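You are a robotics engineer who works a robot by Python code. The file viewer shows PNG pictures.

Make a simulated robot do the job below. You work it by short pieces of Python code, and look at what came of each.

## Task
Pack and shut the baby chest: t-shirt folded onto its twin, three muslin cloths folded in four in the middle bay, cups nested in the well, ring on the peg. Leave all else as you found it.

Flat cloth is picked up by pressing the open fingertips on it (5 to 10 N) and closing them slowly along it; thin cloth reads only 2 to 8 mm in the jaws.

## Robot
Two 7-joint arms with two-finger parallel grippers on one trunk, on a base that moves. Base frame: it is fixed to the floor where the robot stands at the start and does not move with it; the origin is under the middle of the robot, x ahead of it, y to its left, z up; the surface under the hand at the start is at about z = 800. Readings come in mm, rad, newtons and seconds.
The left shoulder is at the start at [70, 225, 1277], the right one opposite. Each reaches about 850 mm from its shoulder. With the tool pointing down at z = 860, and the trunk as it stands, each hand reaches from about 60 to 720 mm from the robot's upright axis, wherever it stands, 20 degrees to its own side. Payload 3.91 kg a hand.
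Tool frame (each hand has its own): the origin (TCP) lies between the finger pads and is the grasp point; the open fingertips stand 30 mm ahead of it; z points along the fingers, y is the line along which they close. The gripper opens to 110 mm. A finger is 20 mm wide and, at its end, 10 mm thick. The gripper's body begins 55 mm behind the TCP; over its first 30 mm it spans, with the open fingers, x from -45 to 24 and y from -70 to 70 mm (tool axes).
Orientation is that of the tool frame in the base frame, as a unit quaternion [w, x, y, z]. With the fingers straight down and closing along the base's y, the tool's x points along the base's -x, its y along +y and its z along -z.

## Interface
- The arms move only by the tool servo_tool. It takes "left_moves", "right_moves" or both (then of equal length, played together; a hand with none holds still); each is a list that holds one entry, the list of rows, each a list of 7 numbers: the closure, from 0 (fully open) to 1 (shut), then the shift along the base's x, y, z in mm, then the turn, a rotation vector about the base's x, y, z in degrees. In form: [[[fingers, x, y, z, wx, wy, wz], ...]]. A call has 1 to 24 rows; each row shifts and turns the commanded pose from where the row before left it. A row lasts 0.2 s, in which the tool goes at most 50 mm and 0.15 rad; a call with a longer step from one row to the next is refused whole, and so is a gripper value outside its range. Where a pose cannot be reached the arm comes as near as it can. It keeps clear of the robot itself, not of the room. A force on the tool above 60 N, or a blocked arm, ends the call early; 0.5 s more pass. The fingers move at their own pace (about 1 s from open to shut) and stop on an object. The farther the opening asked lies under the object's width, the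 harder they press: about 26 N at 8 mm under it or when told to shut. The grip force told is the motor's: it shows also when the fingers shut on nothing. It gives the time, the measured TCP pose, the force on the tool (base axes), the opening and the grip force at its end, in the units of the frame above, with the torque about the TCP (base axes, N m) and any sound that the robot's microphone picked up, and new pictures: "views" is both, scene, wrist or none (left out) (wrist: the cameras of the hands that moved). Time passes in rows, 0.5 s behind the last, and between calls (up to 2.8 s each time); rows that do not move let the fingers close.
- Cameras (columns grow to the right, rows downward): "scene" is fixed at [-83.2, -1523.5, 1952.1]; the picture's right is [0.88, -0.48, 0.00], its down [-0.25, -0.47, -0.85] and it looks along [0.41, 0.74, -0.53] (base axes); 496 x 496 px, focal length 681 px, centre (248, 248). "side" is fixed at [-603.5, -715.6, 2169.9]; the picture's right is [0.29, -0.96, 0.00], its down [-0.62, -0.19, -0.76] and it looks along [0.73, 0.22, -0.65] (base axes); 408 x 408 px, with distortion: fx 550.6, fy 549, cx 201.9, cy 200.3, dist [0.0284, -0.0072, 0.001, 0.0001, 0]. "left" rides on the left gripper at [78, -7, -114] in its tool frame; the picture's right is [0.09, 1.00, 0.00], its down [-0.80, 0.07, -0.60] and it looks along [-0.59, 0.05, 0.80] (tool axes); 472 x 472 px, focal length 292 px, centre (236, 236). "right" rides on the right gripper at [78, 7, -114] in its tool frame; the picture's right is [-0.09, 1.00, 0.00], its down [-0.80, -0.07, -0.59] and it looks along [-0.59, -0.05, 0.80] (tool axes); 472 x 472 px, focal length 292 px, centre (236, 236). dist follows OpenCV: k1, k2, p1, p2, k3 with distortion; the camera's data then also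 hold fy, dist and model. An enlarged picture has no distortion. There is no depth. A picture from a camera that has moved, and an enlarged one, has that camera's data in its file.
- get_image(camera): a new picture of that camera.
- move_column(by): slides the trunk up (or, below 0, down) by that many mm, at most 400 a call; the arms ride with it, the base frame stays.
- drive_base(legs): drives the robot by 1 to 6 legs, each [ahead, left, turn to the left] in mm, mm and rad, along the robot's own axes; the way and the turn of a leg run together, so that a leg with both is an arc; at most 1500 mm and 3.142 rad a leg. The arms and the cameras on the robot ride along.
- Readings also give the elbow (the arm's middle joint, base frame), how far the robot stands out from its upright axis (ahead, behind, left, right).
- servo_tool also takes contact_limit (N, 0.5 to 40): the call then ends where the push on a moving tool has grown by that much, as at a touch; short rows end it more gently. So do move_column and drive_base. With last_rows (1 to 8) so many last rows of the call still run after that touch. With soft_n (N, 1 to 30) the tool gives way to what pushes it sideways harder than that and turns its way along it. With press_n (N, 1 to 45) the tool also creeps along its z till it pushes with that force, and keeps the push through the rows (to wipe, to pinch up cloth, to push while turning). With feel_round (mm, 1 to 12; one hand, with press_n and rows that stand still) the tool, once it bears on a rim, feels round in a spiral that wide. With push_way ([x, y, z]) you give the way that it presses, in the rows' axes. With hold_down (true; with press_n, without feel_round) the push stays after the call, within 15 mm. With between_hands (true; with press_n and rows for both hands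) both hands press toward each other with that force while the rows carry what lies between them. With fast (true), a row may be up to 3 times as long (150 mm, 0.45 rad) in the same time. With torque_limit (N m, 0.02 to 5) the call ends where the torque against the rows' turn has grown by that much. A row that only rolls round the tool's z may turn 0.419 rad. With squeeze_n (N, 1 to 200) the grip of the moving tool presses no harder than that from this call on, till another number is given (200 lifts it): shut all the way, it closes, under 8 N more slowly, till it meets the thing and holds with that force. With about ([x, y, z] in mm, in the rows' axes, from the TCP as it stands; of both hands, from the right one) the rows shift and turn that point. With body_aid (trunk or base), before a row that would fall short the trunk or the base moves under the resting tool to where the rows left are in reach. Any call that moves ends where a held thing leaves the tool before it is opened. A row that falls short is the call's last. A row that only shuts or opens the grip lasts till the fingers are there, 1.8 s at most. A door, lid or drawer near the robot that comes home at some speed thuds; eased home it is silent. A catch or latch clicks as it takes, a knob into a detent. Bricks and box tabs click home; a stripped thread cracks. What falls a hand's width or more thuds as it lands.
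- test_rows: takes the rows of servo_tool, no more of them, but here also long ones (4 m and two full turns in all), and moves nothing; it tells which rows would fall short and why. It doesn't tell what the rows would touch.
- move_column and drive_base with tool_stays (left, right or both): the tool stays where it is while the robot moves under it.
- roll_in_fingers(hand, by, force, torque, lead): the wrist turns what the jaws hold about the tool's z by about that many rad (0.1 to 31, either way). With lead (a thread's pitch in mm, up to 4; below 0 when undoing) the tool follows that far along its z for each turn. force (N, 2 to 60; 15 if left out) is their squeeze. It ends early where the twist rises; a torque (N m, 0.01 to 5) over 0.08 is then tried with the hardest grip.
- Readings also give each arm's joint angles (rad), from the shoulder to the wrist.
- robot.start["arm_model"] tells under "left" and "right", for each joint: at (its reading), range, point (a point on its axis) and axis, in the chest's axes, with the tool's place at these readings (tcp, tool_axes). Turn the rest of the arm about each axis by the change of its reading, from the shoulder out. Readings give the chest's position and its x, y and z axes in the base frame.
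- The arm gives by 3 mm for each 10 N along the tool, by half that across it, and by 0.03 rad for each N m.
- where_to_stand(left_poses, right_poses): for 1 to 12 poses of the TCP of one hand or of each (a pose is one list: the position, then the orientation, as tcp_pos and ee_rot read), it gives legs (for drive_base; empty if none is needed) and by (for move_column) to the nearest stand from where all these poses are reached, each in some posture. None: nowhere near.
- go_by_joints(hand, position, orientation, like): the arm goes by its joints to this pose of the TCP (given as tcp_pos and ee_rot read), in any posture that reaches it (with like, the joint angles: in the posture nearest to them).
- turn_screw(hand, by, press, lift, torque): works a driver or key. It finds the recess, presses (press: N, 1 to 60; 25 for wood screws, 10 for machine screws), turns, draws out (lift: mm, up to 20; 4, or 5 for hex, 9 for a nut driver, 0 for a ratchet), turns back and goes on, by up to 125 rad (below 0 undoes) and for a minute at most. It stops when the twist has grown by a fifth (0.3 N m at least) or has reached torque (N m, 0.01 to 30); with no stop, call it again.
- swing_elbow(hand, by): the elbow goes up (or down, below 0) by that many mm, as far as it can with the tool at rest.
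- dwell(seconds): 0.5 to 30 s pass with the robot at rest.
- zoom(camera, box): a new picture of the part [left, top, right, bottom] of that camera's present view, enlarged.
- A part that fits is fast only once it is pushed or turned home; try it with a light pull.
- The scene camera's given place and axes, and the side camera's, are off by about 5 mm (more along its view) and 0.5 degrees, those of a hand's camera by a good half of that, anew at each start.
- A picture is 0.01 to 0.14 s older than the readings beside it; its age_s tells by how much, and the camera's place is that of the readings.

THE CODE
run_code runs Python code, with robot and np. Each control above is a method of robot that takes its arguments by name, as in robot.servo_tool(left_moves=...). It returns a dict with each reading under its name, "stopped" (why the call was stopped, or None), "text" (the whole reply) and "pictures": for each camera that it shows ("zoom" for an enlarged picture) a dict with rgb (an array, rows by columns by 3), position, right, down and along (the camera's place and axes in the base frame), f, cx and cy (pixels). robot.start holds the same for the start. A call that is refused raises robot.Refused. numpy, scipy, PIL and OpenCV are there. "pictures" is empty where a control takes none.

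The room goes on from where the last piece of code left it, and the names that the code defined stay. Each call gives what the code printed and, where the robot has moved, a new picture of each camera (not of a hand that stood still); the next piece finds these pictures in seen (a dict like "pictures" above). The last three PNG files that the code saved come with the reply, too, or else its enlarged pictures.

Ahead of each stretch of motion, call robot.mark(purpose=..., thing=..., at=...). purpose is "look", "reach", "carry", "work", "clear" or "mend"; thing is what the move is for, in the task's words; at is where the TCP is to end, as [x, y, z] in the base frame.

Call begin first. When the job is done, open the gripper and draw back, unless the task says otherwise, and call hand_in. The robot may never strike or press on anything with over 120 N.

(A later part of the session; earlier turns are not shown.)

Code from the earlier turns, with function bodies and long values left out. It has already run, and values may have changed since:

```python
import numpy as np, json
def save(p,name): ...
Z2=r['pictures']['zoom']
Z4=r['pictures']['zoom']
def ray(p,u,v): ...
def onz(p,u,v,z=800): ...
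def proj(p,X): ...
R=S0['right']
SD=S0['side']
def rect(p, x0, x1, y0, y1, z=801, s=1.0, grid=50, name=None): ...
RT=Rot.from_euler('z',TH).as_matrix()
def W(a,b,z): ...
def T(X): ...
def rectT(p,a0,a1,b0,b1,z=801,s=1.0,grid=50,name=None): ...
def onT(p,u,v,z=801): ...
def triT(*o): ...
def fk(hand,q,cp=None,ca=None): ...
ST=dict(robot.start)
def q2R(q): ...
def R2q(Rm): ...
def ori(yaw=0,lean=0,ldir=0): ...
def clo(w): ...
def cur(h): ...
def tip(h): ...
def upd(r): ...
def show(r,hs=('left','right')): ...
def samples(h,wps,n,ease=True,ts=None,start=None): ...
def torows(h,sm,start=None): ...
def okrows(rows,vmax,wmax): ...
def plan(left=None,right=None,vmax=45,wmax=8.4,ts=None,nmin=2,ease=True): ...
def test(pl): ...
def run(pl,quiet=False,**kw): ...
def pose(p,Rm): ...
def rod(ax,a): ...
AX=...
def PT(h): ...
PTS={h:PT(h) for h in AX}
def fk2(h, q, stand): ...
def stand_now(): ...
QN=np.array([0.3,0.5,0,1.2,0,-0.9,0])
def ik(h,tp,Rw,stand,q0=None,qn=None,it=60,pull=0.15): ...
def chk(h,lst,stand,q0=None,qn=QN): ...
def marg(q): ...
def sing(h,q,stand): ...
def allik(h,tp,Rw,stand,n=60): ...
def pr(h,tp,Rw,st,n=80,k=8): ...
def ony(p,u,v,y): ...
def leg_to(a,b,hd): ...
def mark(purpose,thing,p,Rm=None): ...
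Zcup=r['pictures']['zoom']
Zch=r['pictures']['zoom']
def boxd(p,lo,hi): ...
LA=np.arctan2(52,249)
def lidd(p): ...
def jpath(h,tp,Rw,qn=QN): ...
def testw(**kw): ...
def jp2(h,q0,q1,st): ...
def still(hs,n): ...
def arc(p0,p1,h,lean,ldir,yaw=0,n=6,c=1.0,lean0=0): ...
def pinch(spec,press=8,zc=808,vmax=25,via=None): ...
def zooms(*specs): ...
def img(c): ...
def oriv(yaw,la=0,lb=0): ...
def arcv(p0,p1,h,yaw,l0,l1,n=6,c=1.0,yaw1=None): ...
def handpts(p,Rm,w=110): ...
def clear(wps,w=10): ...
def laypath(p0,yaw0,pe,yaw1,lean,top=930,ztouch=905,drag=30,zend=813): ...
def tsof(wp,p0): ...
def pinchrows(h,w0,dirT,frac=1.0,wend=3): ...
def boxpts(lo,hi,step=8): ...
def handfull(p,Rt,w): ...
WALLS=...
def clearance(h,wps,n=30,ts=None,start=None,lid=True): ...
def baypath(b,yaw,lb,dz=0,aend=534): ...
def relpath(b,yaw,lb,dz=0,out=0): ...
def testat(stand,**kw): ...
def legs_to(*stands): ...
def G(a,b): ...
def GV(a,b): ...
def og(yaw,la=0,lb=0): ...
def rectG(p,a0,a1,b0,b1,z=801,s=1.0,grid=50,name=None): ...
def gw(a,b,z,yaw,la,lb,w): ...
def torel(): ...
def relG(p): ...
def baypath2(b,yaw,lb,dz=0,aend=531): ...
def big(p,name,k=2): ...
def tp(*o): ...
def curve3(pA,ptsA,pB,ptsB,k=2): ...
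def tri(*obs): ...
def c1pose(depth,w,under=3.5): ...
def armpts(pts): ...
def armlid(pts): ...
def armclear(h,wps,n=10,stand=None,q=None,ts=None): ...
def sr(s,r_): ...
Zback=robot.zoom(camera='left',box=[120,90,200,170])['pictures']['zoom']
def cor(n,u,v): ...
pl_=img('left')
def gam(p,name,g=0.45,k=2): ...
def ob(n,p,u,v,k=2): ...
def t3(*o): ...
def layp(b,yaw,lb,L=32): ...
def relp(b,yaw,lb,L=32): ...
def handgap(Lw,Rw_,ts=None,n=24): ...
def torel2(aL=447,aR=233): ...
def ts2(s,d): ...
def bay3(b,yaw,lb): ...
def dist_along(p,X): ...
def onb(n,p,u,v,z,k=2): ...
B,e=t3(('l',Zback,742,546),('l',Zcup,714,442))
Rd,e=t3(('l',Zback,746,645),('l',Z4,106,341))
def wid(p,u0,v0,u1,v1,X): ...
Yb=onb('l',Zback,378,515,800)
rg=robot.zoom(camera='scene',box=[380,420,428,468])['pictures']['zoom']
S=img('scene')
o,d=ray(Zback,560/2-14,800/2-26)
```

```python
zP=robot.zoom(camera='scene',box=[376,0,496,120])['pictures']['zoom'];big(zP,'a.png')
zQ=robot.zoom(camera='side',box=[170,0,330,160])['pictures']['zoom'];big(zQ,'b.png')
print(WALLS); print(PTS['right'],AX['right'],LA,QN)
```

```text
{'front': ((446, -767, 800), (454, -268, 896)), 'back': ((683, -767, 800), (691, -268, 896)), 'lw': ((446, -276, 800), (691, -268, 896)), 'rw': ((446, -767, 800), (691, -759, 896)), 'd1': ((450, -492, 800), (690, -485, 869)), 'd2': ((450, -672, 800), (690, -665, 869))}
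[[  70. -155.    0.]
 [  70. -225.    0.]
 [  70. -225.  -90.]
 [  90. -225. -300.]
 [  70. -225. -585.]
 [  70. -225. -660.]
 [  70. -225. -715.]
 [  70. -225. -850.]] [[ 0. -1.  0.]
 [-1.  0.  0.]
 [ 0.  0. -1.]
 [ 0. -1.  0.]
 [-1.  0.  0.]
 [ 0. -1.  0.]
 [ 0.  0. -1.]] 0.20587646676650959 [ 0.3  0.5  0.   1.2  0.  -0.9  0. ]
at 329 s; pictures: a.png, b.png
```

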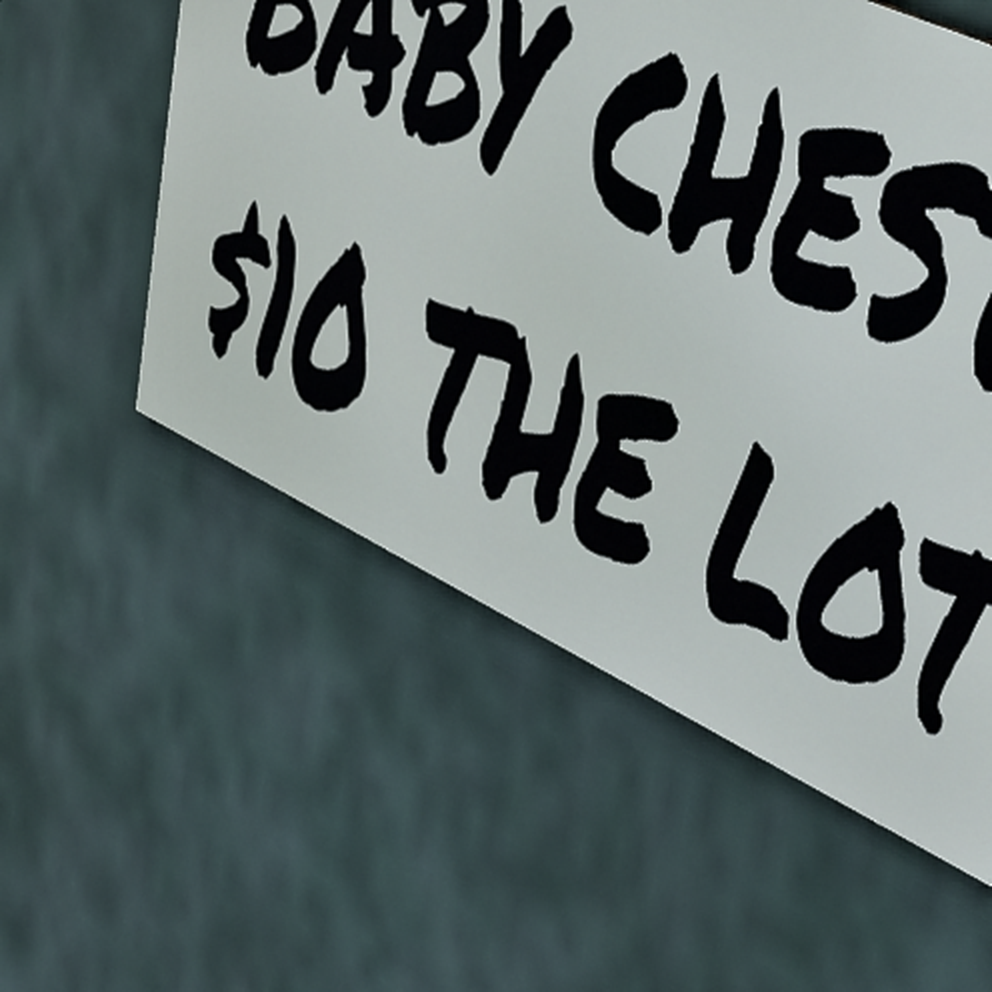

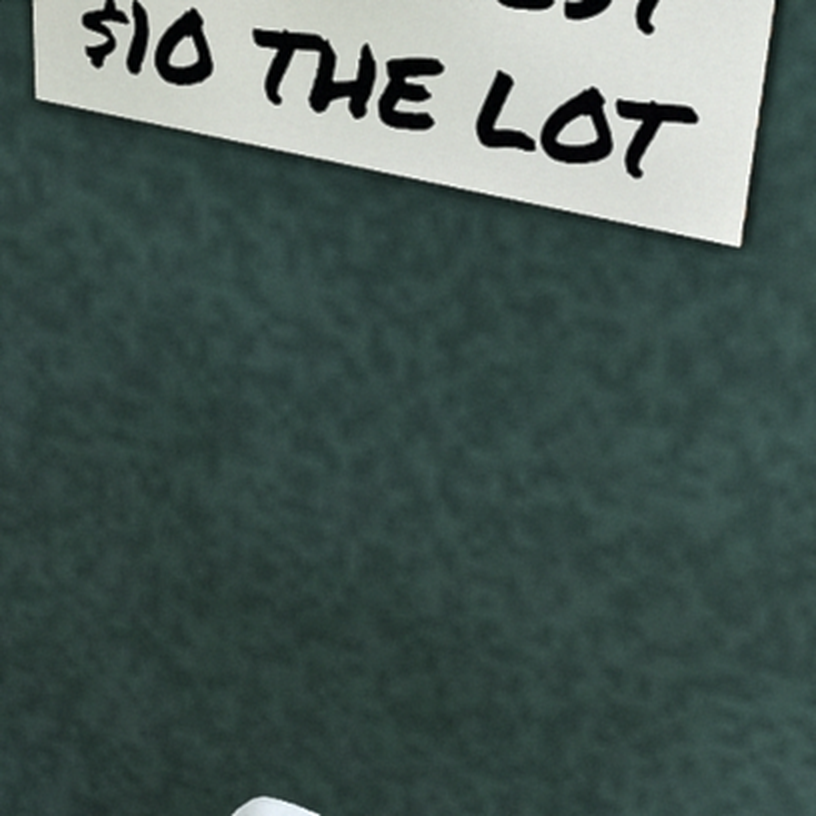

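```python
print('poster BL',tp((zP,136,410,2),(zQ,35,98,2)),'L',tp((zP,757,445,2),(zQ,505,73,2)))
print('pole foot',onb('r',Zch,165,655,0),'grass edge',onb('r',Zch,0,580,0),onb('r',Zch,210,568,0))
def armmin(pts):
    ap=armpts(pts);return max(p[0]+r for p,r in ap),armlid(pts)
def keyposes(l_y=18,l_r=22,l_b=32):
    f=lambda p,l,ld=-80:(p,ori(270+(ld+90),l,ld))
    return [f((840,-800,930),10),f((824,-550,838),l_y),f((857,-332,900),l_y),f((857,-332,856),l_y),f((810,-204,838),l_b),f((857,-332,900),l_b),f((857,-332,832),14)]
res=[]
for a0 in(560,620,680,740):
  for h in(90,105,120,135):
    for zc in(1130,1200,1270):
        st=(a0,-1100,h,zc);q=np.array([1.2,0.6,-1.7,1.8,-1.0,-0.4,-0.3]);o=[]
        for p,Rw in keyposes():
            q,e,er,pts=ik('right',p,Rw,st,q,None,it=30,pull=0.05);o.append((e,*armmin(pts),q[3]))
        o=np.array(o);print(st,'err',np.round(o[:,0]),'amax',round(o[:,1].max()),'lid',round(o[:,2].min()),'j4min',round(o[:,3].min(),2))
```

```text
poster BL (array([1139.5,  109.4, 1422.9]), [5.36, 5.36]) L (array([1133.2, -226.8, 1503.7]), [6.03, 6.03])
pole foot [ 1119.8 -1473.7     0. ] grass edge [ 1003.3 -1620.5     0. ] [ 1009.2 -1369.9     0. ]
(560, -1100, 90, 1130) err [ 76.   0.  10.   3. 106.   0.  77.] amax 1154 lid -11 j4min 0.18
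(560, -1100, 90, 1200) err [ 30.   0.   4.  23. 107.   0.  87.] amax 1155 lid -10 j4min 0.19
(560, -1100, 90, 1270) err [  0.   0.  43.  67. 117.   0. 105.] amax 1155 lid 3 j4min 0.15
(560, -1100, 105, 1130) err [  88.    0.    0.    0.   12. 1130.  963.] amax 1154 lid -11 j4min 0.03
(560, -1100, 105, 1200) err [ 80.   0.   0.   0.  56. 823. 990.] amax 1421 lid -43 j4min 0.03
(560, -1100, 105, 1270) err [ 54.   0.   0.   0.  59. 765. 731.] amax 1120 lid -44 j4min 0.03
(560, -1100, 120, 1130) err [123.   0.   0.   0.   0.   0.   0.] amax 1082 lid -28 j4min 0.37
(560, -1100, 120, 1200) err [90.  0.  0.  0.  0.  0.  0.] amax 1082 lid -28 j4min 0.33
(560, -1100, 120, 1270) err [68.  0.  0.  0.  6.  0.  0.] amax 1065 lid -36 j4min 0.2
(560, -1100, 135, 1130) err [293.   0.   0.   0.   0.   0.   0.] amax 1039 lid -45 j4min 0.77
(560, -1100, 135, 1200) err [93.  0.  0.  0.  0.  0.  0.] amax 980 lid -36 j4min 0.59
(560, -1100, 135, 1270) err [48.  0.  0.  0.  0.  0.  0.] amax 958 lid -33 j4min 0.25
(620, -1100, 90, 1130) err [ 51.   0.   0.   0. 113.   0.  67.] amax 1195 lid 11 j4min 0.22
(620, -1100, 90, 1200) err [ 41.   0.   0.   6. 115.   0.  96.] amax 1197 lid 14 j4min 0.13
(620, -1100, 90, 1270) err [  9.   0.  27.  73. 123.   0. 108.] amax 1194 lid 13 j4min 0.15
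(620, -1100, 105, 1130) err [119.   0.   0.   0.   4.   0.   0.] amax 1182 lid 22 j4min 0.2
(620, -1100, 105, 1200) err [109.   0.   0.   0.  66.   0.   0.] amax 1189 lid 13 j4min 0.33
(620, -1100, 105, 1270) err [  76.    0.    0.    0.   67.  764. 1079.] amax 1474 lid -13 j4min 0.03
(620, -1100, 120, 1130) err [159.   0.   1.   0.   0.   0.   0.] amax 1129 lid 27 j4min 0.53
(620, -1100, 120, 1200) err [129.   0.   0.   0.   0.   0.   0.] amax 1127 lid 19 j4min 0.46
(620, -1100, 120, 1270) err [135.   0.   0.   0.   0.   0.   0.] amax 1117 lid -11 j4min 0.2
(620, -1100, 135, 1130) err [264.   0.   0.   0.   0.   0.   0.] amax 1097 lid -2 j4min 0.89
(620, -1100, 135, 1200) err [174.   0.   0.   0.   0.   0.   0.] amax 1097 lid 11 j4min 0.83
(620, -1100, 135, 1270) err [131.   0.   0.   0.   0.   0.   0.] amax 1009 lid 21 j4min 0.51
(680, -1100, 90, 1130) err [ 39.   0.   0.   0. 124.   0.  75.] amax 1209 lid 15 j4min 0.23
(680, -1100, 90, 1200) err [ 32.   0.   0.  16. 126.   0. 106.] amax 1204 lid 16 j4min 0.14
(680, -1100, 90, 1270) err [  0.   0.  39.  86. 134.   0. 115.] amax 1201 lid 17 j4min 0.15
(680, -1100, 105, 1130) err [131.   0.   0.   0.  58.   0.   0.] amax 1224 lid 24 j4min 0.19
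(680, -1100, 105, 1200) err [104.   0.   0.   0.  78.   0.   0.] amax 1221 lid 21 j4min 0.33
(680, -1100, 105, 1270) err [  64.    0.    0.    0.   84.  745. 1145.] amax 1499 lid 11 j4min 0.03
(680, -1100, 120, 1130) err [212.   0.   1.   0.   0.   0.   0.] amax 1180 lid 35 j4min 0.56
(680, -1100, 120, 1200) err [184.   0.   0.   0.   0.   0.   0.] amax 1186 lid 25 j4min 0.47
(680, -1100, 120, 1270) err [153.   0.   0.   0.   0.   0.   0.] amax 1209 lid 13 j4min 0.21
(680, -1100, 135, 1130) err [246.   0.   0.   0.   0.   0.   0.] amax 1154 lid 37 j4min 0.93
(680, -1100, 135, 1200) err [191.   0.   0.   0.   0.   0.   0.] amax 1156 lid 29 j4min 0.88
(680, -1100, 135, 1270) err [185.   0.   0.   0.   0.   0.   0.] amax 1091 lid 38 j4min 0.64
(740, -1100, 90, 1130) err [ 10.   0.  28.  25. 138.   0. 101.] amax 1203 lid 12 j4min 0.21
(740, -1100, 90, 1200) err [  4.   0.  32.  56. 145.   0. 107.] amax 1191 lid 16 j4min 0.21
(740, -1100, 90, 1270) err [  0.   0.  78.  91. 150.   0. 128.] amax 1186 lid 20 j4min 0.18
(740, -1100, 105, 1130) err [84.  0.  0.  0. 87.  0.  0.] amax 1210 lid 21 j4min 0.27
(740, -1100, 105, 1200) err [75.  0.  0.  0. 97.  0.  0.] amax 1190 lid 16 j4min 0.33
(740, -1100, 105, 1270) err [  36.    0.    0.    0.  101.  664. 1218.] amax 1491 lid 14 j4min 0.03
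(740, -1100, 120, 1130) err [250.   0.   0.   0.   0.   0.   0.] amax 1234 lid 29 j4min 0.56
(740, -1100, 120, 1200) err [156.   0.   0.   0.   0.   0.   0.] amax 1234 lid 26 j4min 0.38
(740, -1100, 120, 1270) err [  99.    0.    0.    0.    8. 1222.  882.] amax 1314 lid 21 j4min 0.03
(740, -1100, 135, 1130) err [245. 108. 149. 222. 404. 227. 313.] amax 1213 lid 18 j4min 0.03
(740, -1100, 135, 1200) err [208.   0.   0.   0.   0.   0.   0.] amax 1217 lid 34 j4min 0.87
(740, -1100, 135, 1270) err [224.   0.   0.   0.   0.   0.   0.] amax 1200 lid 30 j4min 0.7
at 329 s; pictures: none, as the robot has not moved
```

```python
def fp(p,l,ld=-88): return (p,ori(90+(ld+90),l,ld))
def keyposes(l_y=12,l_r=20,l_b=30):
    return [fp((835,-760,915),10),fp((824,-550,838),l_y),fp((857,-332,900),l_y),fp((857,-332,856),l_y),fp((810,-204,838),l_b),fp((857,-332,900),l_b),fp((857,-332,832),8),fp((840,-600,930),8),fp((790,-880,965),8),fp((690,-870,965),8),fp((615,-715,960),8),fp((615,-715,836),8),fp((826,-661,803),0),fp((522,-715,820),0)]
for a0 in(660,700):
  for h in(115,125,135):
    for zc in(1230,1280,1328):
        st=(a0,-1100,h,zc);q=np.array([0.0,0.3,0.3,1.8,0,-1.7,0]);o=[]
        for p,Rw in keyposes():
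            q,e,er,pts=ik('right',p,Rw,st,q,None,it=40,pull=0.05);o.append((e+er*300,*armmin(pts),q[3],q[5],pts[3][2]))
        o=np.array(o);print(st,'err',np.round(o[:,0]).astype(int),'amax',round(o[:,1].max()),'lid',np.round(o[:,2]).astype(int),'j4',round(o[:,3].min(),2),round(o[:,3].max(),2),'j6',round(o[:,4].min(),2),'elbz',round(o[:,5].min()))
```

```text
(660, -1100, 115, 1230) err [207   0   0   0   0   0   0  66 274 205 151   0   0   0] amax 1056 lid [ 56  22  35  39   2  37  39  27  66  73   3 -18  35  19] j4 0.26 2.51 j6 -2.01 elbz 930
(660, -1100, 115, 1280) err [109   0   0   0  21   0   0   0 251 163  59   0   0   0] amax 955 lid [ 41  18  29  27   6  47  38  29 100  76   6 -27  37  22] j4 0.33 2.51 j6 -2.01 elbz 980
(660, -1100, 115, 1328) err [ 13   0   0   0  42   0   0   0 163  84   0   0   0   0] amax 1046 lid [ 31  17  18  17  11  45  28  29  85  62  -2 -32  37  15] j4 0.33 2.51 j6 -1.99 elbz 1028
(660, -1100, 125, 1230) err [286   0   0   0   0   0   0  75 719 900 180   0   0   0] amax 1142 lid [ 83   0  14  18 -34  -6  14  16 143 164 -36  -4   6  -2] j4 0.67 2.51 j6 -2.01 elbz 936
(660, -1100, 125, 1280) err [142   0   0   0   0   0   0   6 409 470 238 346   0  74] amax 1129 lid [ 49 -14   5  -7 -38 -38  -8   3 132  97  83  98  36 -44] j4 0.43 2.51 j6 -2.01 elbz 981
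(660, -1100, 125, 1328) err [ 25   0   0   0  15   0   0   0 202 174 577 123   0   0] amax 1153 lid [ 17 -28 -23 -33  -9  16  15  24 115 117 106  33 -26  29] j4 0.33 2.51 j6 -1.82 elbz 1029
(660, -1100, 135, 1230) err [269   0   0   0   0   0   0  79 386 477 251 273   0 317] amax 1120 lid [ 61 -15  -4 -11 -70 -40 -15   7  77  67  87  55  37  66] j4 0.83 2.51 j6 -2.01 elbz 938
(660, -1100, 135, 1280) err [131   0   0   0   0   0   0  10 343 297 579 477   0 289] amax 1039 lid [ 13 -29 -23 -33 -70 -68 -37  -6 112 174 108  56 -40  38] j4 0.66 2.51 j6 -2.01 elbz 983
(660, -1100, 135, 1328) err [ 61   0   0   0   0   0   0   0 239 168 575 116   0   0] amax 1078 lid [-32 -43 -52 -67 -45 -44 -59 -19 125 131 118  40 -33  23] j4 0.36 2.51 j6 -1.9 elbz 1030
(700, -1100, 115, 1230) err [ 191    0    0    0    1 1766  456  790  679  688  692  682 1003  498] amax 1348 lid [ 51  30  47  54  23 191  30  59  83 117 115  57  55  11] j4 0.03 2.51 j6 -1.82 elbz 930
(700, -1100, 115, 1280) err [100   0   0   0  24   0   0   0 263  65  59   0   0   0] amax 1105 lid [ 40  30  47  54  27  57  63  29 102  63  -2 -27  37  13] j4 0.35 2.51 j6 -2.01 elbz 980
(700, -1100, 115, 1328) err [  6   0   0   0  44   0   0   0 217  19   0   0   0   0] amax 1177 lid [ 30  30  47  50  28  57  54  29 107  60  -3 -31  37   8] j4 0.33 2.51 j6 -1.98 elbz 1028
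(700, -1100, 125, 1230) err [301   0   0   0   0   0   0  69 310 174 160   0   0   0] amax 1148 lid [ 82  23  35  42   8  39  45  28  47  57 -10 -22  35   3] j4 0.7 2.51 j6 -2.01 elbz 932
(700, -1100, 125, 1280) err [170   0   0   0   0   0   0   0 525 722 223 121   0  72] amax 1195 lid [ 56  16  31  35  -1  27  34  20 195 200  74 -39  31 -44] j4 0.46 2.51 j6 -1.98 elbz 981
(700, -1100, 125, 1328) err [ 52   0   0   0  12 536 707 171 152  90 149 169 792 348] amax 1199 lid [ 35  16  28  25  19 187 192  65  -9  55 -23 -38 165 105] j4 0.03 2.51 j6 -2.01 elbz 1030
(700, -1100, 135, 1230) err [244   0   0   0   0   0   0  76 442 544 263 320   0 344] amax 1149 lid [ 70  -4   9  14 -43   0  16  16  76  76   3  71  37  75] j4 0.85 2.51 j6 -2.01 elbz 940
(700, -1100, 135, 1280) err [172   0   0   0   0   0   0   6 287 264 611 459   0 332] amax 1104 lid [ 51 -20   0  -1 -53 -44  -5   3 157 171 102  47 -41  20] j4 0.68 2.51 j6 -2.01 elbz 984
(700, -1100, 135, 1328) err [ 35   0   0   0   0   0   0   0 172 172 586 142   0   0] amax 1125 lid [ -6 -37 -21 -37 -37 -68 -33 -10 114 116 111  37 -27  15] j4 0.39 2.51 j6 -1.89 elbz 1030
at 329 s; pictures: none, as the robot has not moved
```

```python
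def lp(p,l,ld=-80,c=0.3): return (tuple(p),ori(-90+(ld+90),l,ld),c)
def sim(h,wps,stand,q,n=12,ts=None,verbose=True,pull=0.05):
    x,Rt,pts,_=fk2(h,q,stand);start=(W(*x),RT@Rt,wps[0][2]);o=[]
    for x,Rr,c in samples(h,wps,n,False,ts,start):
        q,e,er,pts=ik(h,T(x+30*Rr[:,2]),Rr,stand,q,None,it=20,pull=pull)
        hp=handfull(T(x),RT.T@Rr,max(4,110*(1-c)))
        wl=min(boxd(hp,lo,hi).min() for lo,hi in WALLS.values())
        o.append((e+er*300,*armmin(pts),lidd(hp).min(),wl,pts[3][2]))
    o=np.array(o)
    if verbose: print(' err',round(o[:,0].max()),'amax',round(o[:,1].max()),'armlid',round(o[:,2].min()),'handlid',round(o[:,3].min()),'wall',round(o[:,4].min()),'q',[round(float(v),2) for v in q],'elb',np.round(pts[3]))
    return q,o
def atrel(stand,p): return tuple(rod((0,0,1),np.radians(stand[2]))@np.array([p[0],p[1],0])+[stand[0],stand[1],p[2]])
st0=stand_now();q=np.array(ST['left_joint angles'])
q,_=sim('left',[((500,-525,945),oriv(-90,0,10),.6),(atrel(st0,(370,200,970)),oriv(-90,0,5),.5),(atrel(st0,(270,420,960)),oriv(-85,0,0),.4),(atrel(st0,(70,470,945)),oriv(-75,0,-5),.3)],st0,q,16)
qs=q.copy()
for S1 in[(700,-1105,-15,1328),(700,-1105,-8,1328),(700,-1105,-15,1280)]:
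    print(S1,np.round(atrel(S1,(70,470,945))))
    q=qs
    for wp in([lp((824,-560,900),10),lp((824,-550,838),12)],[lp((824,-550,900),12),lp((857,-332,900),12),lp((857,-332,856),12)],[lp((857,-332,900),15),lp((810,-204,890),32),lp((810,-204,838),32)],[lp((810,-204,895),32),lp((857,-332,900),32),lp((857,-332,858),32)],[lp((857,-332,830),12)],[lp((857,-332,900),12),lp((850,-660,940),12)]):
        q,_=sim('left',wp,S1,q,8)
```

```text
err 0 amax 578 armlid 166 handlid 132 wall 28 q [1.12, 2.53, -1.94, 2.39, -0.84, -0.24, -0.01] elb [ -40. -102. 1425.]
(700, -1105, -15, 1328) [ 889. -669.  945.]
 err 0 amax 929 armlid 16 handlid 16 wall 70 q [0.86, 2.1, -2.31, 1.91, -0.2, -0.21, 0.08] elb [ 785. -619. 1409.]
 err 0 amax 932 armlid 16 handlid 14 wall 81 q [0.83, 1.77, -2.48, 1.07, 0.01, 0.43, 0.29] elb [ 859. -608. 1348.]
 err 0 amax 960 armlid 9 handlid 23 wall 60 q [-0.51, 1.1, -1.39, 0.13, 0.13, 0.48, 0.53] elb [ 824. -638. 1192.]
 err 0 amax 979 armlid 9 handlid 23 wall 70 q [-0.15, 1.75, -1.64, 1.35, -0.04, -0.1, 0.47] elb [ 907. -618. 1361.]
 err 0 amax 976 armlid 43 handlid 61 wall 99 q [-0.25, 1.57, -1.74, 0.96, 0.36, 0.39, 0.65] elb [ 896. -614. 1310.]
 err 0 amax 1016 armlid 39 handlid 38 wall 113 q [-0.32, 2.3, -1.48, 2.45, 0.16, -0.35, 0.48] elb [ 946. -693. 1504.]
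(700, -1105, -8, 1328) [ 835. -649.  945.]
 err 0 amax 896 armlid 15 handlid 16 wall 70 q [0.89, 2.05, -2.16, 1.94, -0.36, -0.27, 0.06] elb [ 736. -606. 1397.]
 err 0 amax 937 armlid 14 handlid 14 wall 81 q [0.74, 1.76, -2.07, 1.12, -0.31, 0.37, 0.05] elb [ 808. -592. 1351.]
 err 0 amax 938 armlid 17 handlid 23 wall 60 q [0.14, 1.32, -2.23, 0.49, 0.2, 0.3, 0.72] elb [ 841. -608. 1238.]
 err 0 amax 948 armlid 18 handlid 23 wall 70 q [0.44, 1.78, -1.81, 1.38, -0.32, -0.18, 0.17] elb [ 819. -594. 1365.]
 err 0 amax 946 armlid 48 handlid 61 wall 99 q [0.28, 1.65, -1.82, 1.05, -0.1, 0.39, 0.24] elb [ 836. -593. 1332.]
 err 0 amax 932 armlid 40 handlid 38 wall 113 q [0.26, 2.27, -1.52, 2.47, -0.4, -0.37, 0.43] elb [ 790. -645. 1499.]
(700, -1105, -15, 1280) [ 889. -669.  945.]
 err 0 amax 929 armlid 18 handlid 16 wall 70 q [0.7, 2.24, -2.14, 2.03, -0.24, -0.16, 0.08] elb [ 774. -637. 1405.]
 err 0 amax 933 armlid 17 handlid 14 wall 81 q [0.62, 1.91, -2.17, 1.19, -0.11, 0.45, 0.18] elb [ 844. -612. 1343.]
 err 112 amax 961 armlid 14 handlid 23 wall 60 q [-0.16, 1.34, -2.43, 0.5, 0.54, 0.16, 1.18] elb [ 874. -619. 1203.]
 err 0 amax 965 armlid 10 handlid 23 wall 70 q [0.03, 1.9, -1.76, 1.47, -0.06, -0.08, 0.4] elb [ 895. -624. 1358.]
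 err 0 amax 968 armlid 45 handlid 61 wall 99 q [-0.04, 1.73, -1.92, 1.11, 0.32, 0.41, 0.58] elb [ 898. -615. 1310.]
 err 28 amax 1006 armlid 36 handlid 38 wall 113 q [-0.27, 2.53, -1.57, 2.51, 0.19, -0.21, 0.44] elb [ 936. -739. 1505.]
at 329 s; pictures: none, as the robot has not moved
```

```python
Lw=relpath(-537,-90,17,dz=21,out=12);Rw_=relpath(-626,90,-12,dz=21,out=-12)
ts=[0.35,0.55,0.72,1]
pl=plan(left=Lw,right=Rw_,ts=ts,nmin=12);t=test(pl);handgap(Lw,Rw_,ts,10)
c=min(clearance('left',Lw,ts=ts),clearance('right',Rw_,ts=ts))
print(np.round(np.array(pl['left']),1))
if 'every row' in t['text'] and c>=4:
    mark('clear','purple muslin cloth',(500,-525,940))
    r=run(pl)
    zL=robot.zoom(camera='left',box=[150,20,470,300])['pictures']['zoom'];gam(zL,'b.png',0.7)
    zR=robot.zoom(camera='right',box=[0,20,320,300])['pictures']['zoom'];gam(zR,'c.png',0.8)
```

```text
12 rows: every row is in reach
gap [38, 39, 40, 40, 40, 39, 39, 37, 39, 45]
left {'front': 8, 'back': 95, 'lw': 130, 'rw': 205, 'd1': 29, 'd2': 117, 'lid': 101}
right {'front': 8, 'back': 97, 'lw': 326, 'rw': 46, 'd1': 124, 'd2': 23, 'lid': 102}
[[  1.    0.3   0.    0.2   0.1   0.9  -0.1]
 [  0.9   0.1   0.3   0.4   0.3   1.7  -0.3]
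 [  0.8  -0.8   0.6   0.6   0.4   2.1  -0.4]
 [  0.7  -1.7   0.9   0.6   0.4   2.1  -0.4]
 [  0.7  -4.7   1.2   0.6   0.3   1.5  -0.2]
 [  0.7 -11.4   1.9   0.8   0.2   0.9  -0.1]
 [  0.7  -7.9   1.2   3.3   0.1   0.5  -0.1]
 [  0.7  -5.2   0.8  12.8   0.    0.    0. ]
 [  0.7  -0.5   1.2  16.    1.1  -0.7   0.1]
 [  0.7   1.2   2.7  21.1   1.6  -1.    0.1]
 [  0.7   3.    3.1  20.3   1.3  -0.8   0.1]
 [  0.7   2.5   1.8  11.2   0.6  -0.4   0. ]]
t 333.0 stopped None
left tip [ 499.6 -524.1  939.9] F [-1.9  0.6  0.2] w 36.0 gf 0.0 q [1.32, 0.44, -1.61, 1.81, -1.27, -0.21, 1.32] elb [ 442.  -182.7 1259. ]
right tip [ 500.1 -637.6  940.3] F [ 1.2  0.1 -2.3] w 35.5 gf 0.1 q [1.36, 0.78, -1.65, 1.96, -1.28, -0.17, 1.13] elb [ 384.2 -938.9 1280. ]
["left joints allow a turn about the tool's z of: [4.712, -1.745]", "right joints allow a turn about the tool's z of: [1.92, -4.363]"]
at 333 s; pictures: scene, right, left, side, b.png, c.png
```

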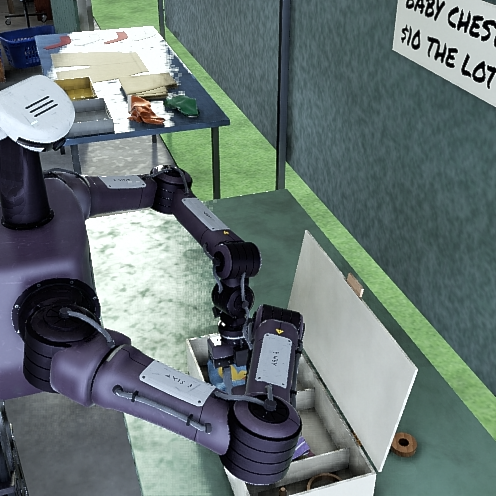

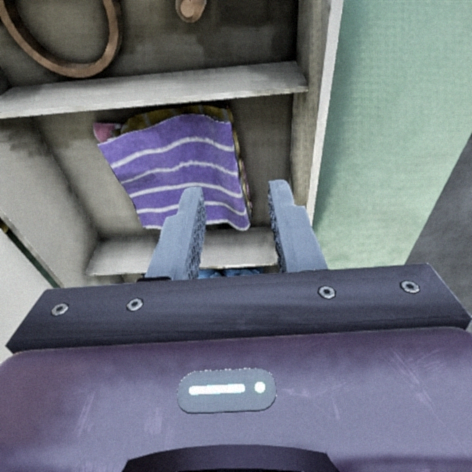

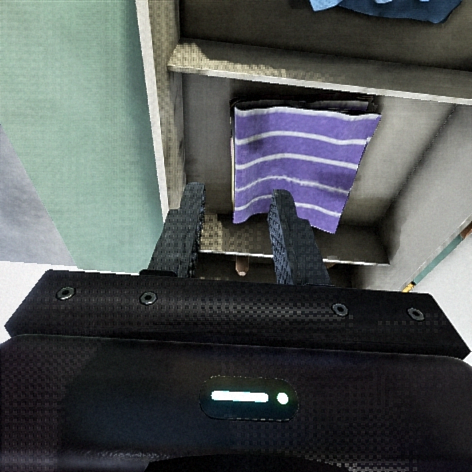

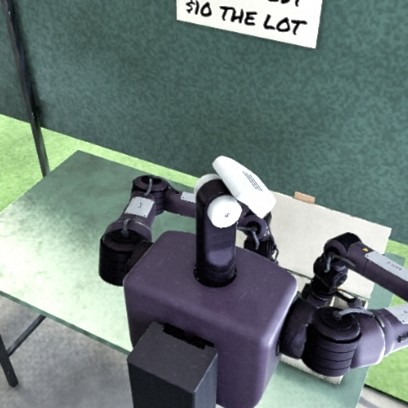

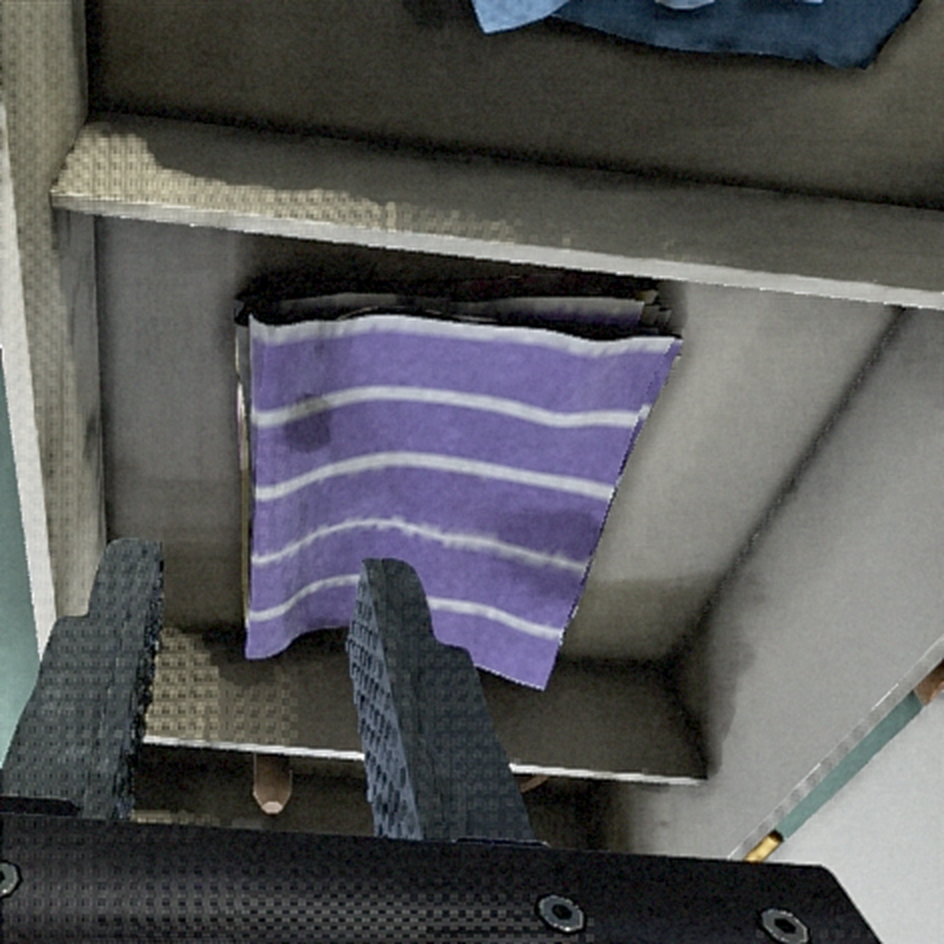

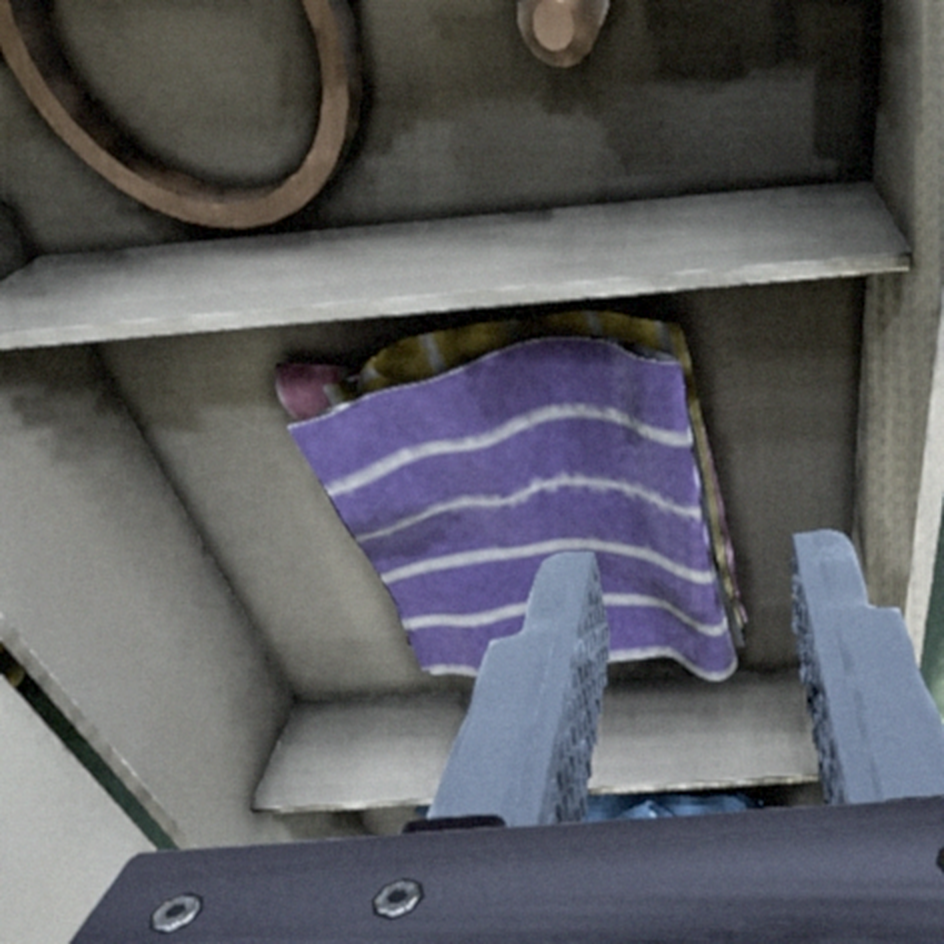

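```python
for n,l,r_ in[('BR',(543,689),(290,426)),('BL',(682,340),(423,668)),('FL',(251,318),(730,675)),('FR',(247,657),(680,362)),('div1 front',(52,192),(880,775))]:
    print(n,t3(('l',zL,*l),('r',zR,*r_)))
print('peg',t3(('l',zL,272,806),('r',zR,553,23)))
z=robot.zoom(camera='right',box=[80,60,250,170])['pictures']['zoom'];gam(z,'a.png',0.6)
zW=img('right');rectT(zW,460,700,-790,-640,823,4,20,'b.png')
z=robot.zoom(camera='left',box=[220,60,400,160])['pictures']['zoom'];gam(z,'c.png',0.4)
```

```text
BR (array([ 610.8, -635. ,  850.9]), [0.07, 0.07])
BL (array([ 617.7, -519.8,  821.7]), [0.12, 0.12])
FL (array([ 497. , -518.7,  836.9]), [1.5, 1.5])
FR (array([ 504.2, -639. ,  842. ]), [0.32, 0.32])
div1 front (array([ 448. , -485.5,  861.3]), [2.82, 2.82])
peg (array([ 521.2, -713.9,  854.1]), [0.68, 0.68])
at 333 s; pictures: a.png, b.png, c.png
```

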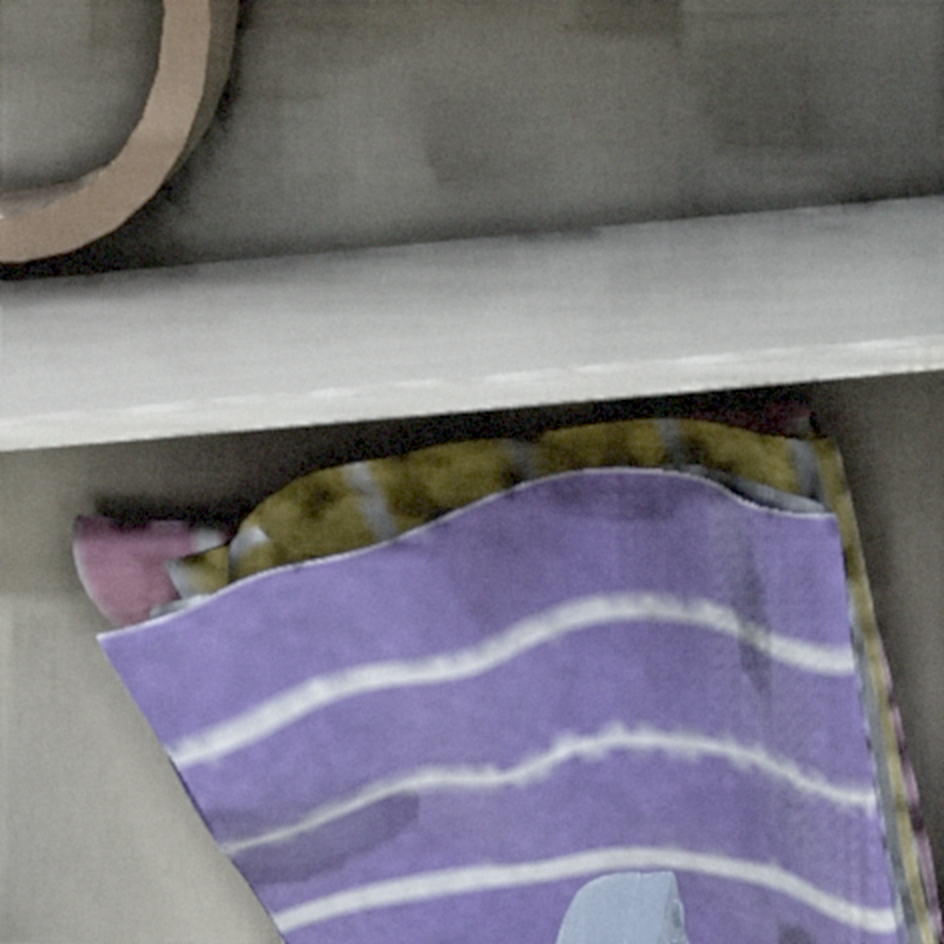

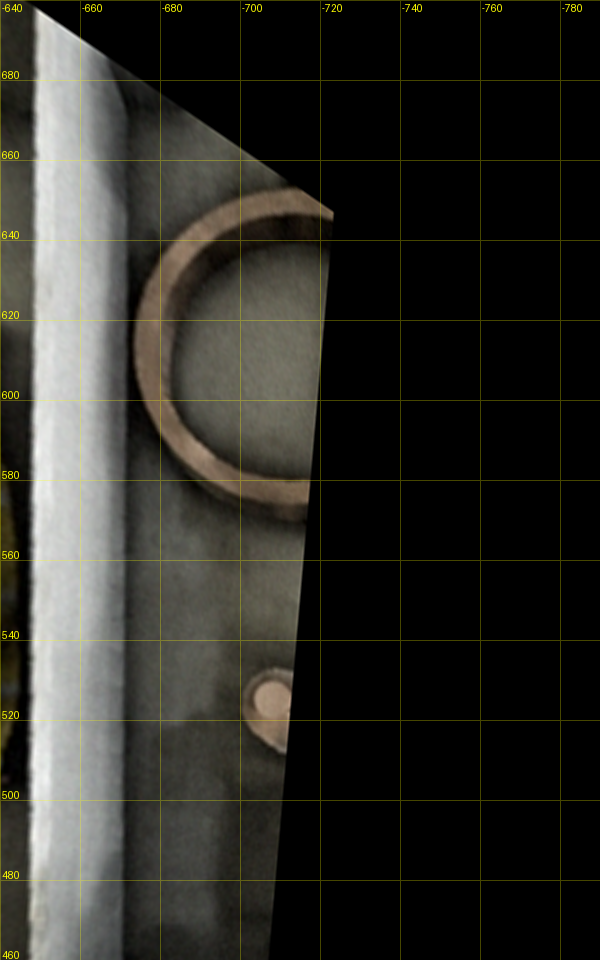

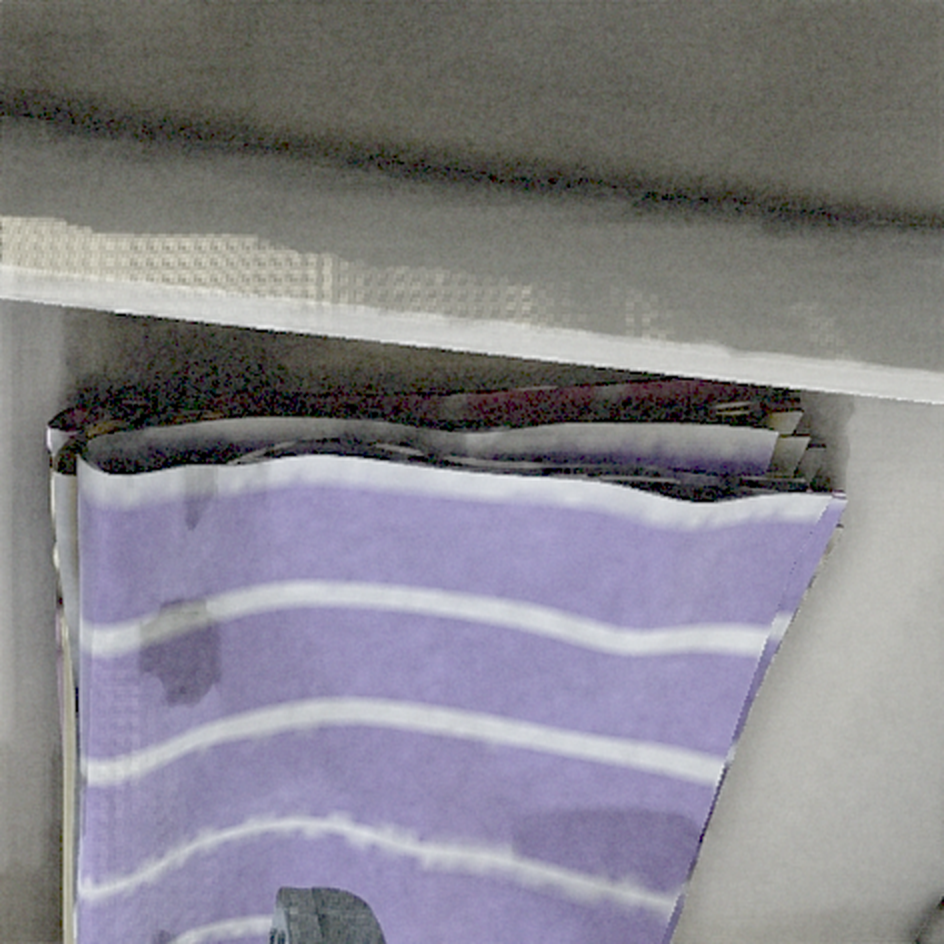

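```python
from scipy.spatial.distance import cdist
def standpath(stands,n=12):
    out=[];s=np.array(stands[0][:3],float)
    for nx in stands[1:]:
        d=np.array(nx[:2])-s[:2];h0=np.radians(s[2]);dh=np.radians(nx[2])-h0
        Rz=np.array([[np.cos(h0),-np.sin(h0)],[np.sin(h0),np.cos(h0)]]);l=Rz.T@d
        Vf=lambda t:np.array([[np.sin(t),-(1-np.cos(t))],[1-np.cos(t),np.sin(t)]])/t if abs(t)>1e-6 else np.eye(2)
        l=np.linalg.solve(Vf(dh),l)
        for k in range(1,n+1):
            f=k/n;p=s[:2]+Rz@Vf(dh*f)@(l*f);out.append((p[0],p[1],s[2]+np.degrees(dh)*f))
        s=np.array(nx[:3],float)
    return out
def drivecheck(stands,qs,ws,zc=None,extra=None):
    zc=zc or stand_now()[3];o=[]
    for s in standpath(stands):
        st=(*s,zc);row=[]
        for h in('left','right'):
            x,Rt,pts,_=fk2(h,qs[h],st);hp=handfull(x,Rt,ws[h]);ap=armpts(pts)
            wl=min(boxd(hp,lo,hi).min() for lo,hi in WALLS.values())
            pole=min(np.hypot(hp[:,0]-1120,hp[:,1]+1474).min(),min(np.hypot(p[0]-1120,p[1]+1474)-r for p,r in ap))-25
            row+=[min(armlid(pts),lidd(hp).min()),wl,1135-max(hp[:,0].max(),max(p[0]+r for p,r in ap)),pole]
        row.append(boxd(np.array([[s[0],s[1],100.]]),(310,-802,0),(1003,-766,800)).min()-280)
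        o.append(row)
    o=np.array(o);print(dict(zip(['Llid','Lwall','Ltarp','Lpole','Rlid','Rwall','Rtarp','Rpole','base'],np.round(o.min(0)).astype(int).tolist())));return o
st0=stand_now()
Lw=[gw(385,120,965,-90,0,8,50),gw(300,380,960,-88,0,0,62),gw(130,540,935,-78,0,-8,72)]
Rw_=[gw(372,-120,958,90,0,-9,36),gw(330,-120,965,90,0,-9,36),gw(290,-120,965,90,0,-9,36)]
ts=tsof(Lw,tip('left'))
qL,_=sim('left',Lw,st0,np.array(ST['left_joint angles']),16,ts);qR,_=sim('right',Rw_,st0,np.array(ST['right_joint angles']),8,ts)
pl=plan(left=Lw,right=Rw_,vmax=46,ts=ts);t=test(pl)
S1=(700,-1105,-12)
path=[st0,(10,-880,-5),(130,-1200,-18),(430,-1330,-25),S1]
o=drivecheck(path,{'left':qL,'right':qR},{'left':72,'right':36})
print(np.round(o[::3]).astype(int))
print(fk2('left',qL,(*S1,st0[3]))[0])
```

```text
err 0 amax 572 armlid 184 handlid 149 wall 54 q [1.17, 2.28, -1.84, 2.16, -0.92, -0.22, 0.01] elb [   6.  -50. 1394.]
 err 0 amax 554 armlid 201 handlid 166 wall 56 q [1.54, 0.88, -1.87, 2.38, -1.2, -0.23, 1.44] elb [ 369. -964. 1317.]
17 rows: every row is in reach
{'Llid': 0, 'Lwall': 36, 'Ltarp': 128, 'Lpole': 553, 'Rlid': 265, 'Rwall': 77, 'Rtarp': 101, 'Rpole': 120, 'base': -19}
[[ 452  282  825 1502  265   77  674  803   29]
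 [ 425  225  836 1442  288   91  698  782  -10]
 [ 421  201  849 1387  319  142  723  773  -18]
 [ 434  206  864 1337  375  228  751  778    4]
 [ 424  194  853 1277  433  314  761  782   25]
 [ 363  132  791 1186  480  394  736  744   31]
 [ 308   77  734 1082  546  483  714  700   62]
 [ 256   41  679  975  624  566  698  671  114]
 [ 194   39  616  876  683  628  667  630  156]
 [ 105   38  525  787  695  653  597  557  164]
 [  44   52  436  698  706  688  528  488  189]
 [   5   87  348  611  725  727  460  424  224]
 [  35  111  274  564  719  735  388  354  232]
 [  32  112  229  597  651  675  304  264  180]
 [  59  146  187  608  586  617  224  195  124]
 [  98  183  150  634  527  567  149  135   65]]
[ 938.6 -607.9  964.7]
at 333 s; pictures: scene, side
```

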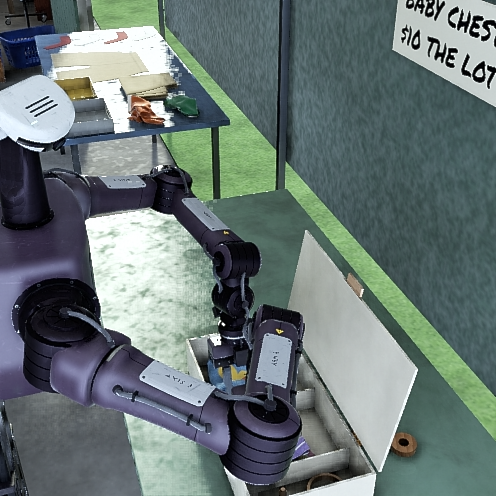

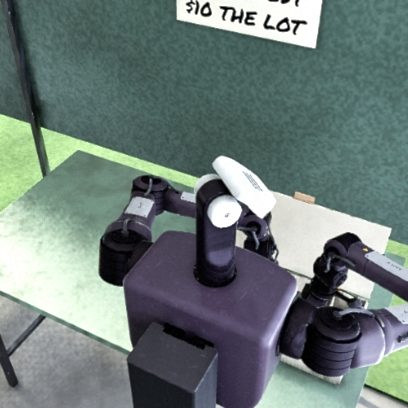

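```python
Lw=[gw(385,120,965,-90,0,8,50),gw(280,380,960,-88,0,0,62),gw(75,515,935,-76,0,-8,72)]
ts=tsof(Lw,tip('left'))
qL,_=sim('left',Lw,st0,np.array(ST['left_joint angles']),16,ts)
pl=plan(left=Lw,right=Rw_,vmax=46,ts=ts);t=test(pl)
S1=(700,-1105,-12)
path=[st0,(-40,-740,-4),(60,-1120,-16),(330,-1340,-30),(560,-1300,-27),S1]
o=drivecheck(path,{'left':qL,'right':qR},{'left':72,'right':36})
print(np.round(o[::4]).astype(int))
print(fk2('left',qL,(*S1,st0[3]))[0])
```

```text
err 0 amax 572 armlid 184 handlid 149 wall 55 q [1.09, 2.45, -1.94, 2.27, -0.77, -0.24, -0.07] elb [ -23.  -84. 1424.]
17 rows: every row is in reach
{'Llid': 42, 'Lwall': 39, 'Ltarp': 185, 'Lpole': 518, 'Rlid': 270, 'Rwall': 79, 'Rtarp': 101, 'Rpole': 117, 'base': 23}
[[ 500  309  884 1510  270   79  679  813   40]
 [ 507  291  921 1480  317  112  727  820   29]
 [ 530  299  959 1455  366  162  778  839   44]
 [ 537  304  969 1407  411  230  809  849   59]
 [ 467  236  897 1279  452  326  782  817   33]
 [ 407  173  835 1159  543  456  762  756   67]
 [ 334  100  759 1028  639  571  733  708  123]
 [ 204   39  627  874  689  629  655  617  142]
 [ 115   75  502  719  744  708  585  547  199]
 [  75  143  397  594  784  773  517  491  255]
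 [  44  127  328  563  751  759  436  408  243]
 [  59  133  258  542  724  743  355  325  229]
 [  76  152  202  525  690  713  276  240  203]
 [  58  144  190  562  616  647  205  169  141]
 [  62  149  186  611  544  583  143  124   75]]
[ 879.6 -620.9  964.7]
at 333 s; pictures: scene, side
```

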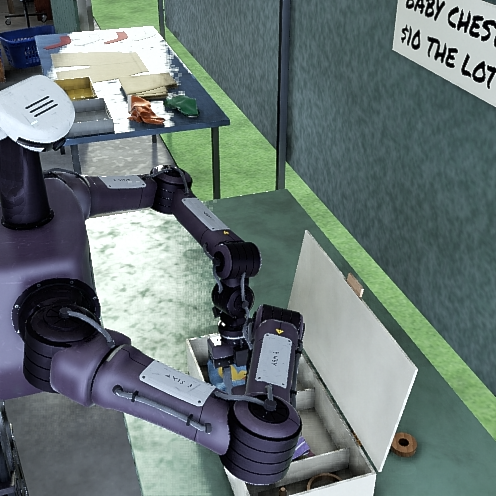

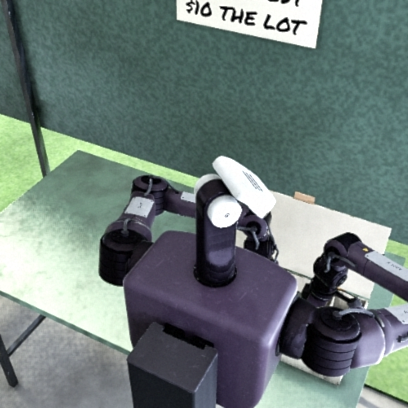

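```python
mark('reach','yellow cup, behind the lid',(824,-550,838))
r=run(pl)
qs={h:np.array(ST[h+'_joint angles']) for h in('left','right')}
st0=stand_now();print(st0,ST['chest axes'],ST['robot x, y, heading'],ST['stands out'])
path=[st0,(-60,-740,-4),(40,-1140,-16),(330,-1345,-30),(560,-1305,-27),S1]
o=drivecheck(path,qs,{'left':72,'right':36})
print(fk2('left',qs['left'],st0)[0],T(cur('left')[0]))
```

```text
t 337.5 stopped None
left tip [181.2   0.5 934.6] F [0.3 0.7 0. ] w 70.8 gf 0.0 q [1.18, 2.48, -1.95, 2.27, -0.84, -0.26, -0.1] elb [ -40.1  -90.2 1408. ]
right tip [ 388.5 -638.8  965.1] F [ 0.4  0.7 -0.6] w 35.5 gf 0.1 q [1.41, 0.91, -1.72, 2.37, -1.29, -0.25, 1.41] elb [ 357.7 -967.9 1294. ]
["left joints allow a turn about the tool's z of: [3.142, -3.142]", "right joints allow a turn about the tool's z of: [1.571, -4.363]"]
(np.float64(99.80114520036338), np.float64(-515.4161730259306), np.float64(-0.6997192099202284), 1328.1) [[0.9829, -0.1844, -0.0014], [0.1844, 0.9829, -0.0009], [0.0016, 0.0006, 1.0]] [9.7, -524.9, -0.185] [360.0, 260.0, 590.0, 520.0]
{'Llid': 48, 'Lwall': 40, 'Ltarp': 184, 'Lpole': 518, 'Rlid': 270, 'Rwall': 79, 'Rtarp': 101, 'Rpole': 114, 'base': 23}
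[182.5  -5.7 965.1] [181.   -3.7 964.3]
at 338 s; pictures: scene, right, left, side
```

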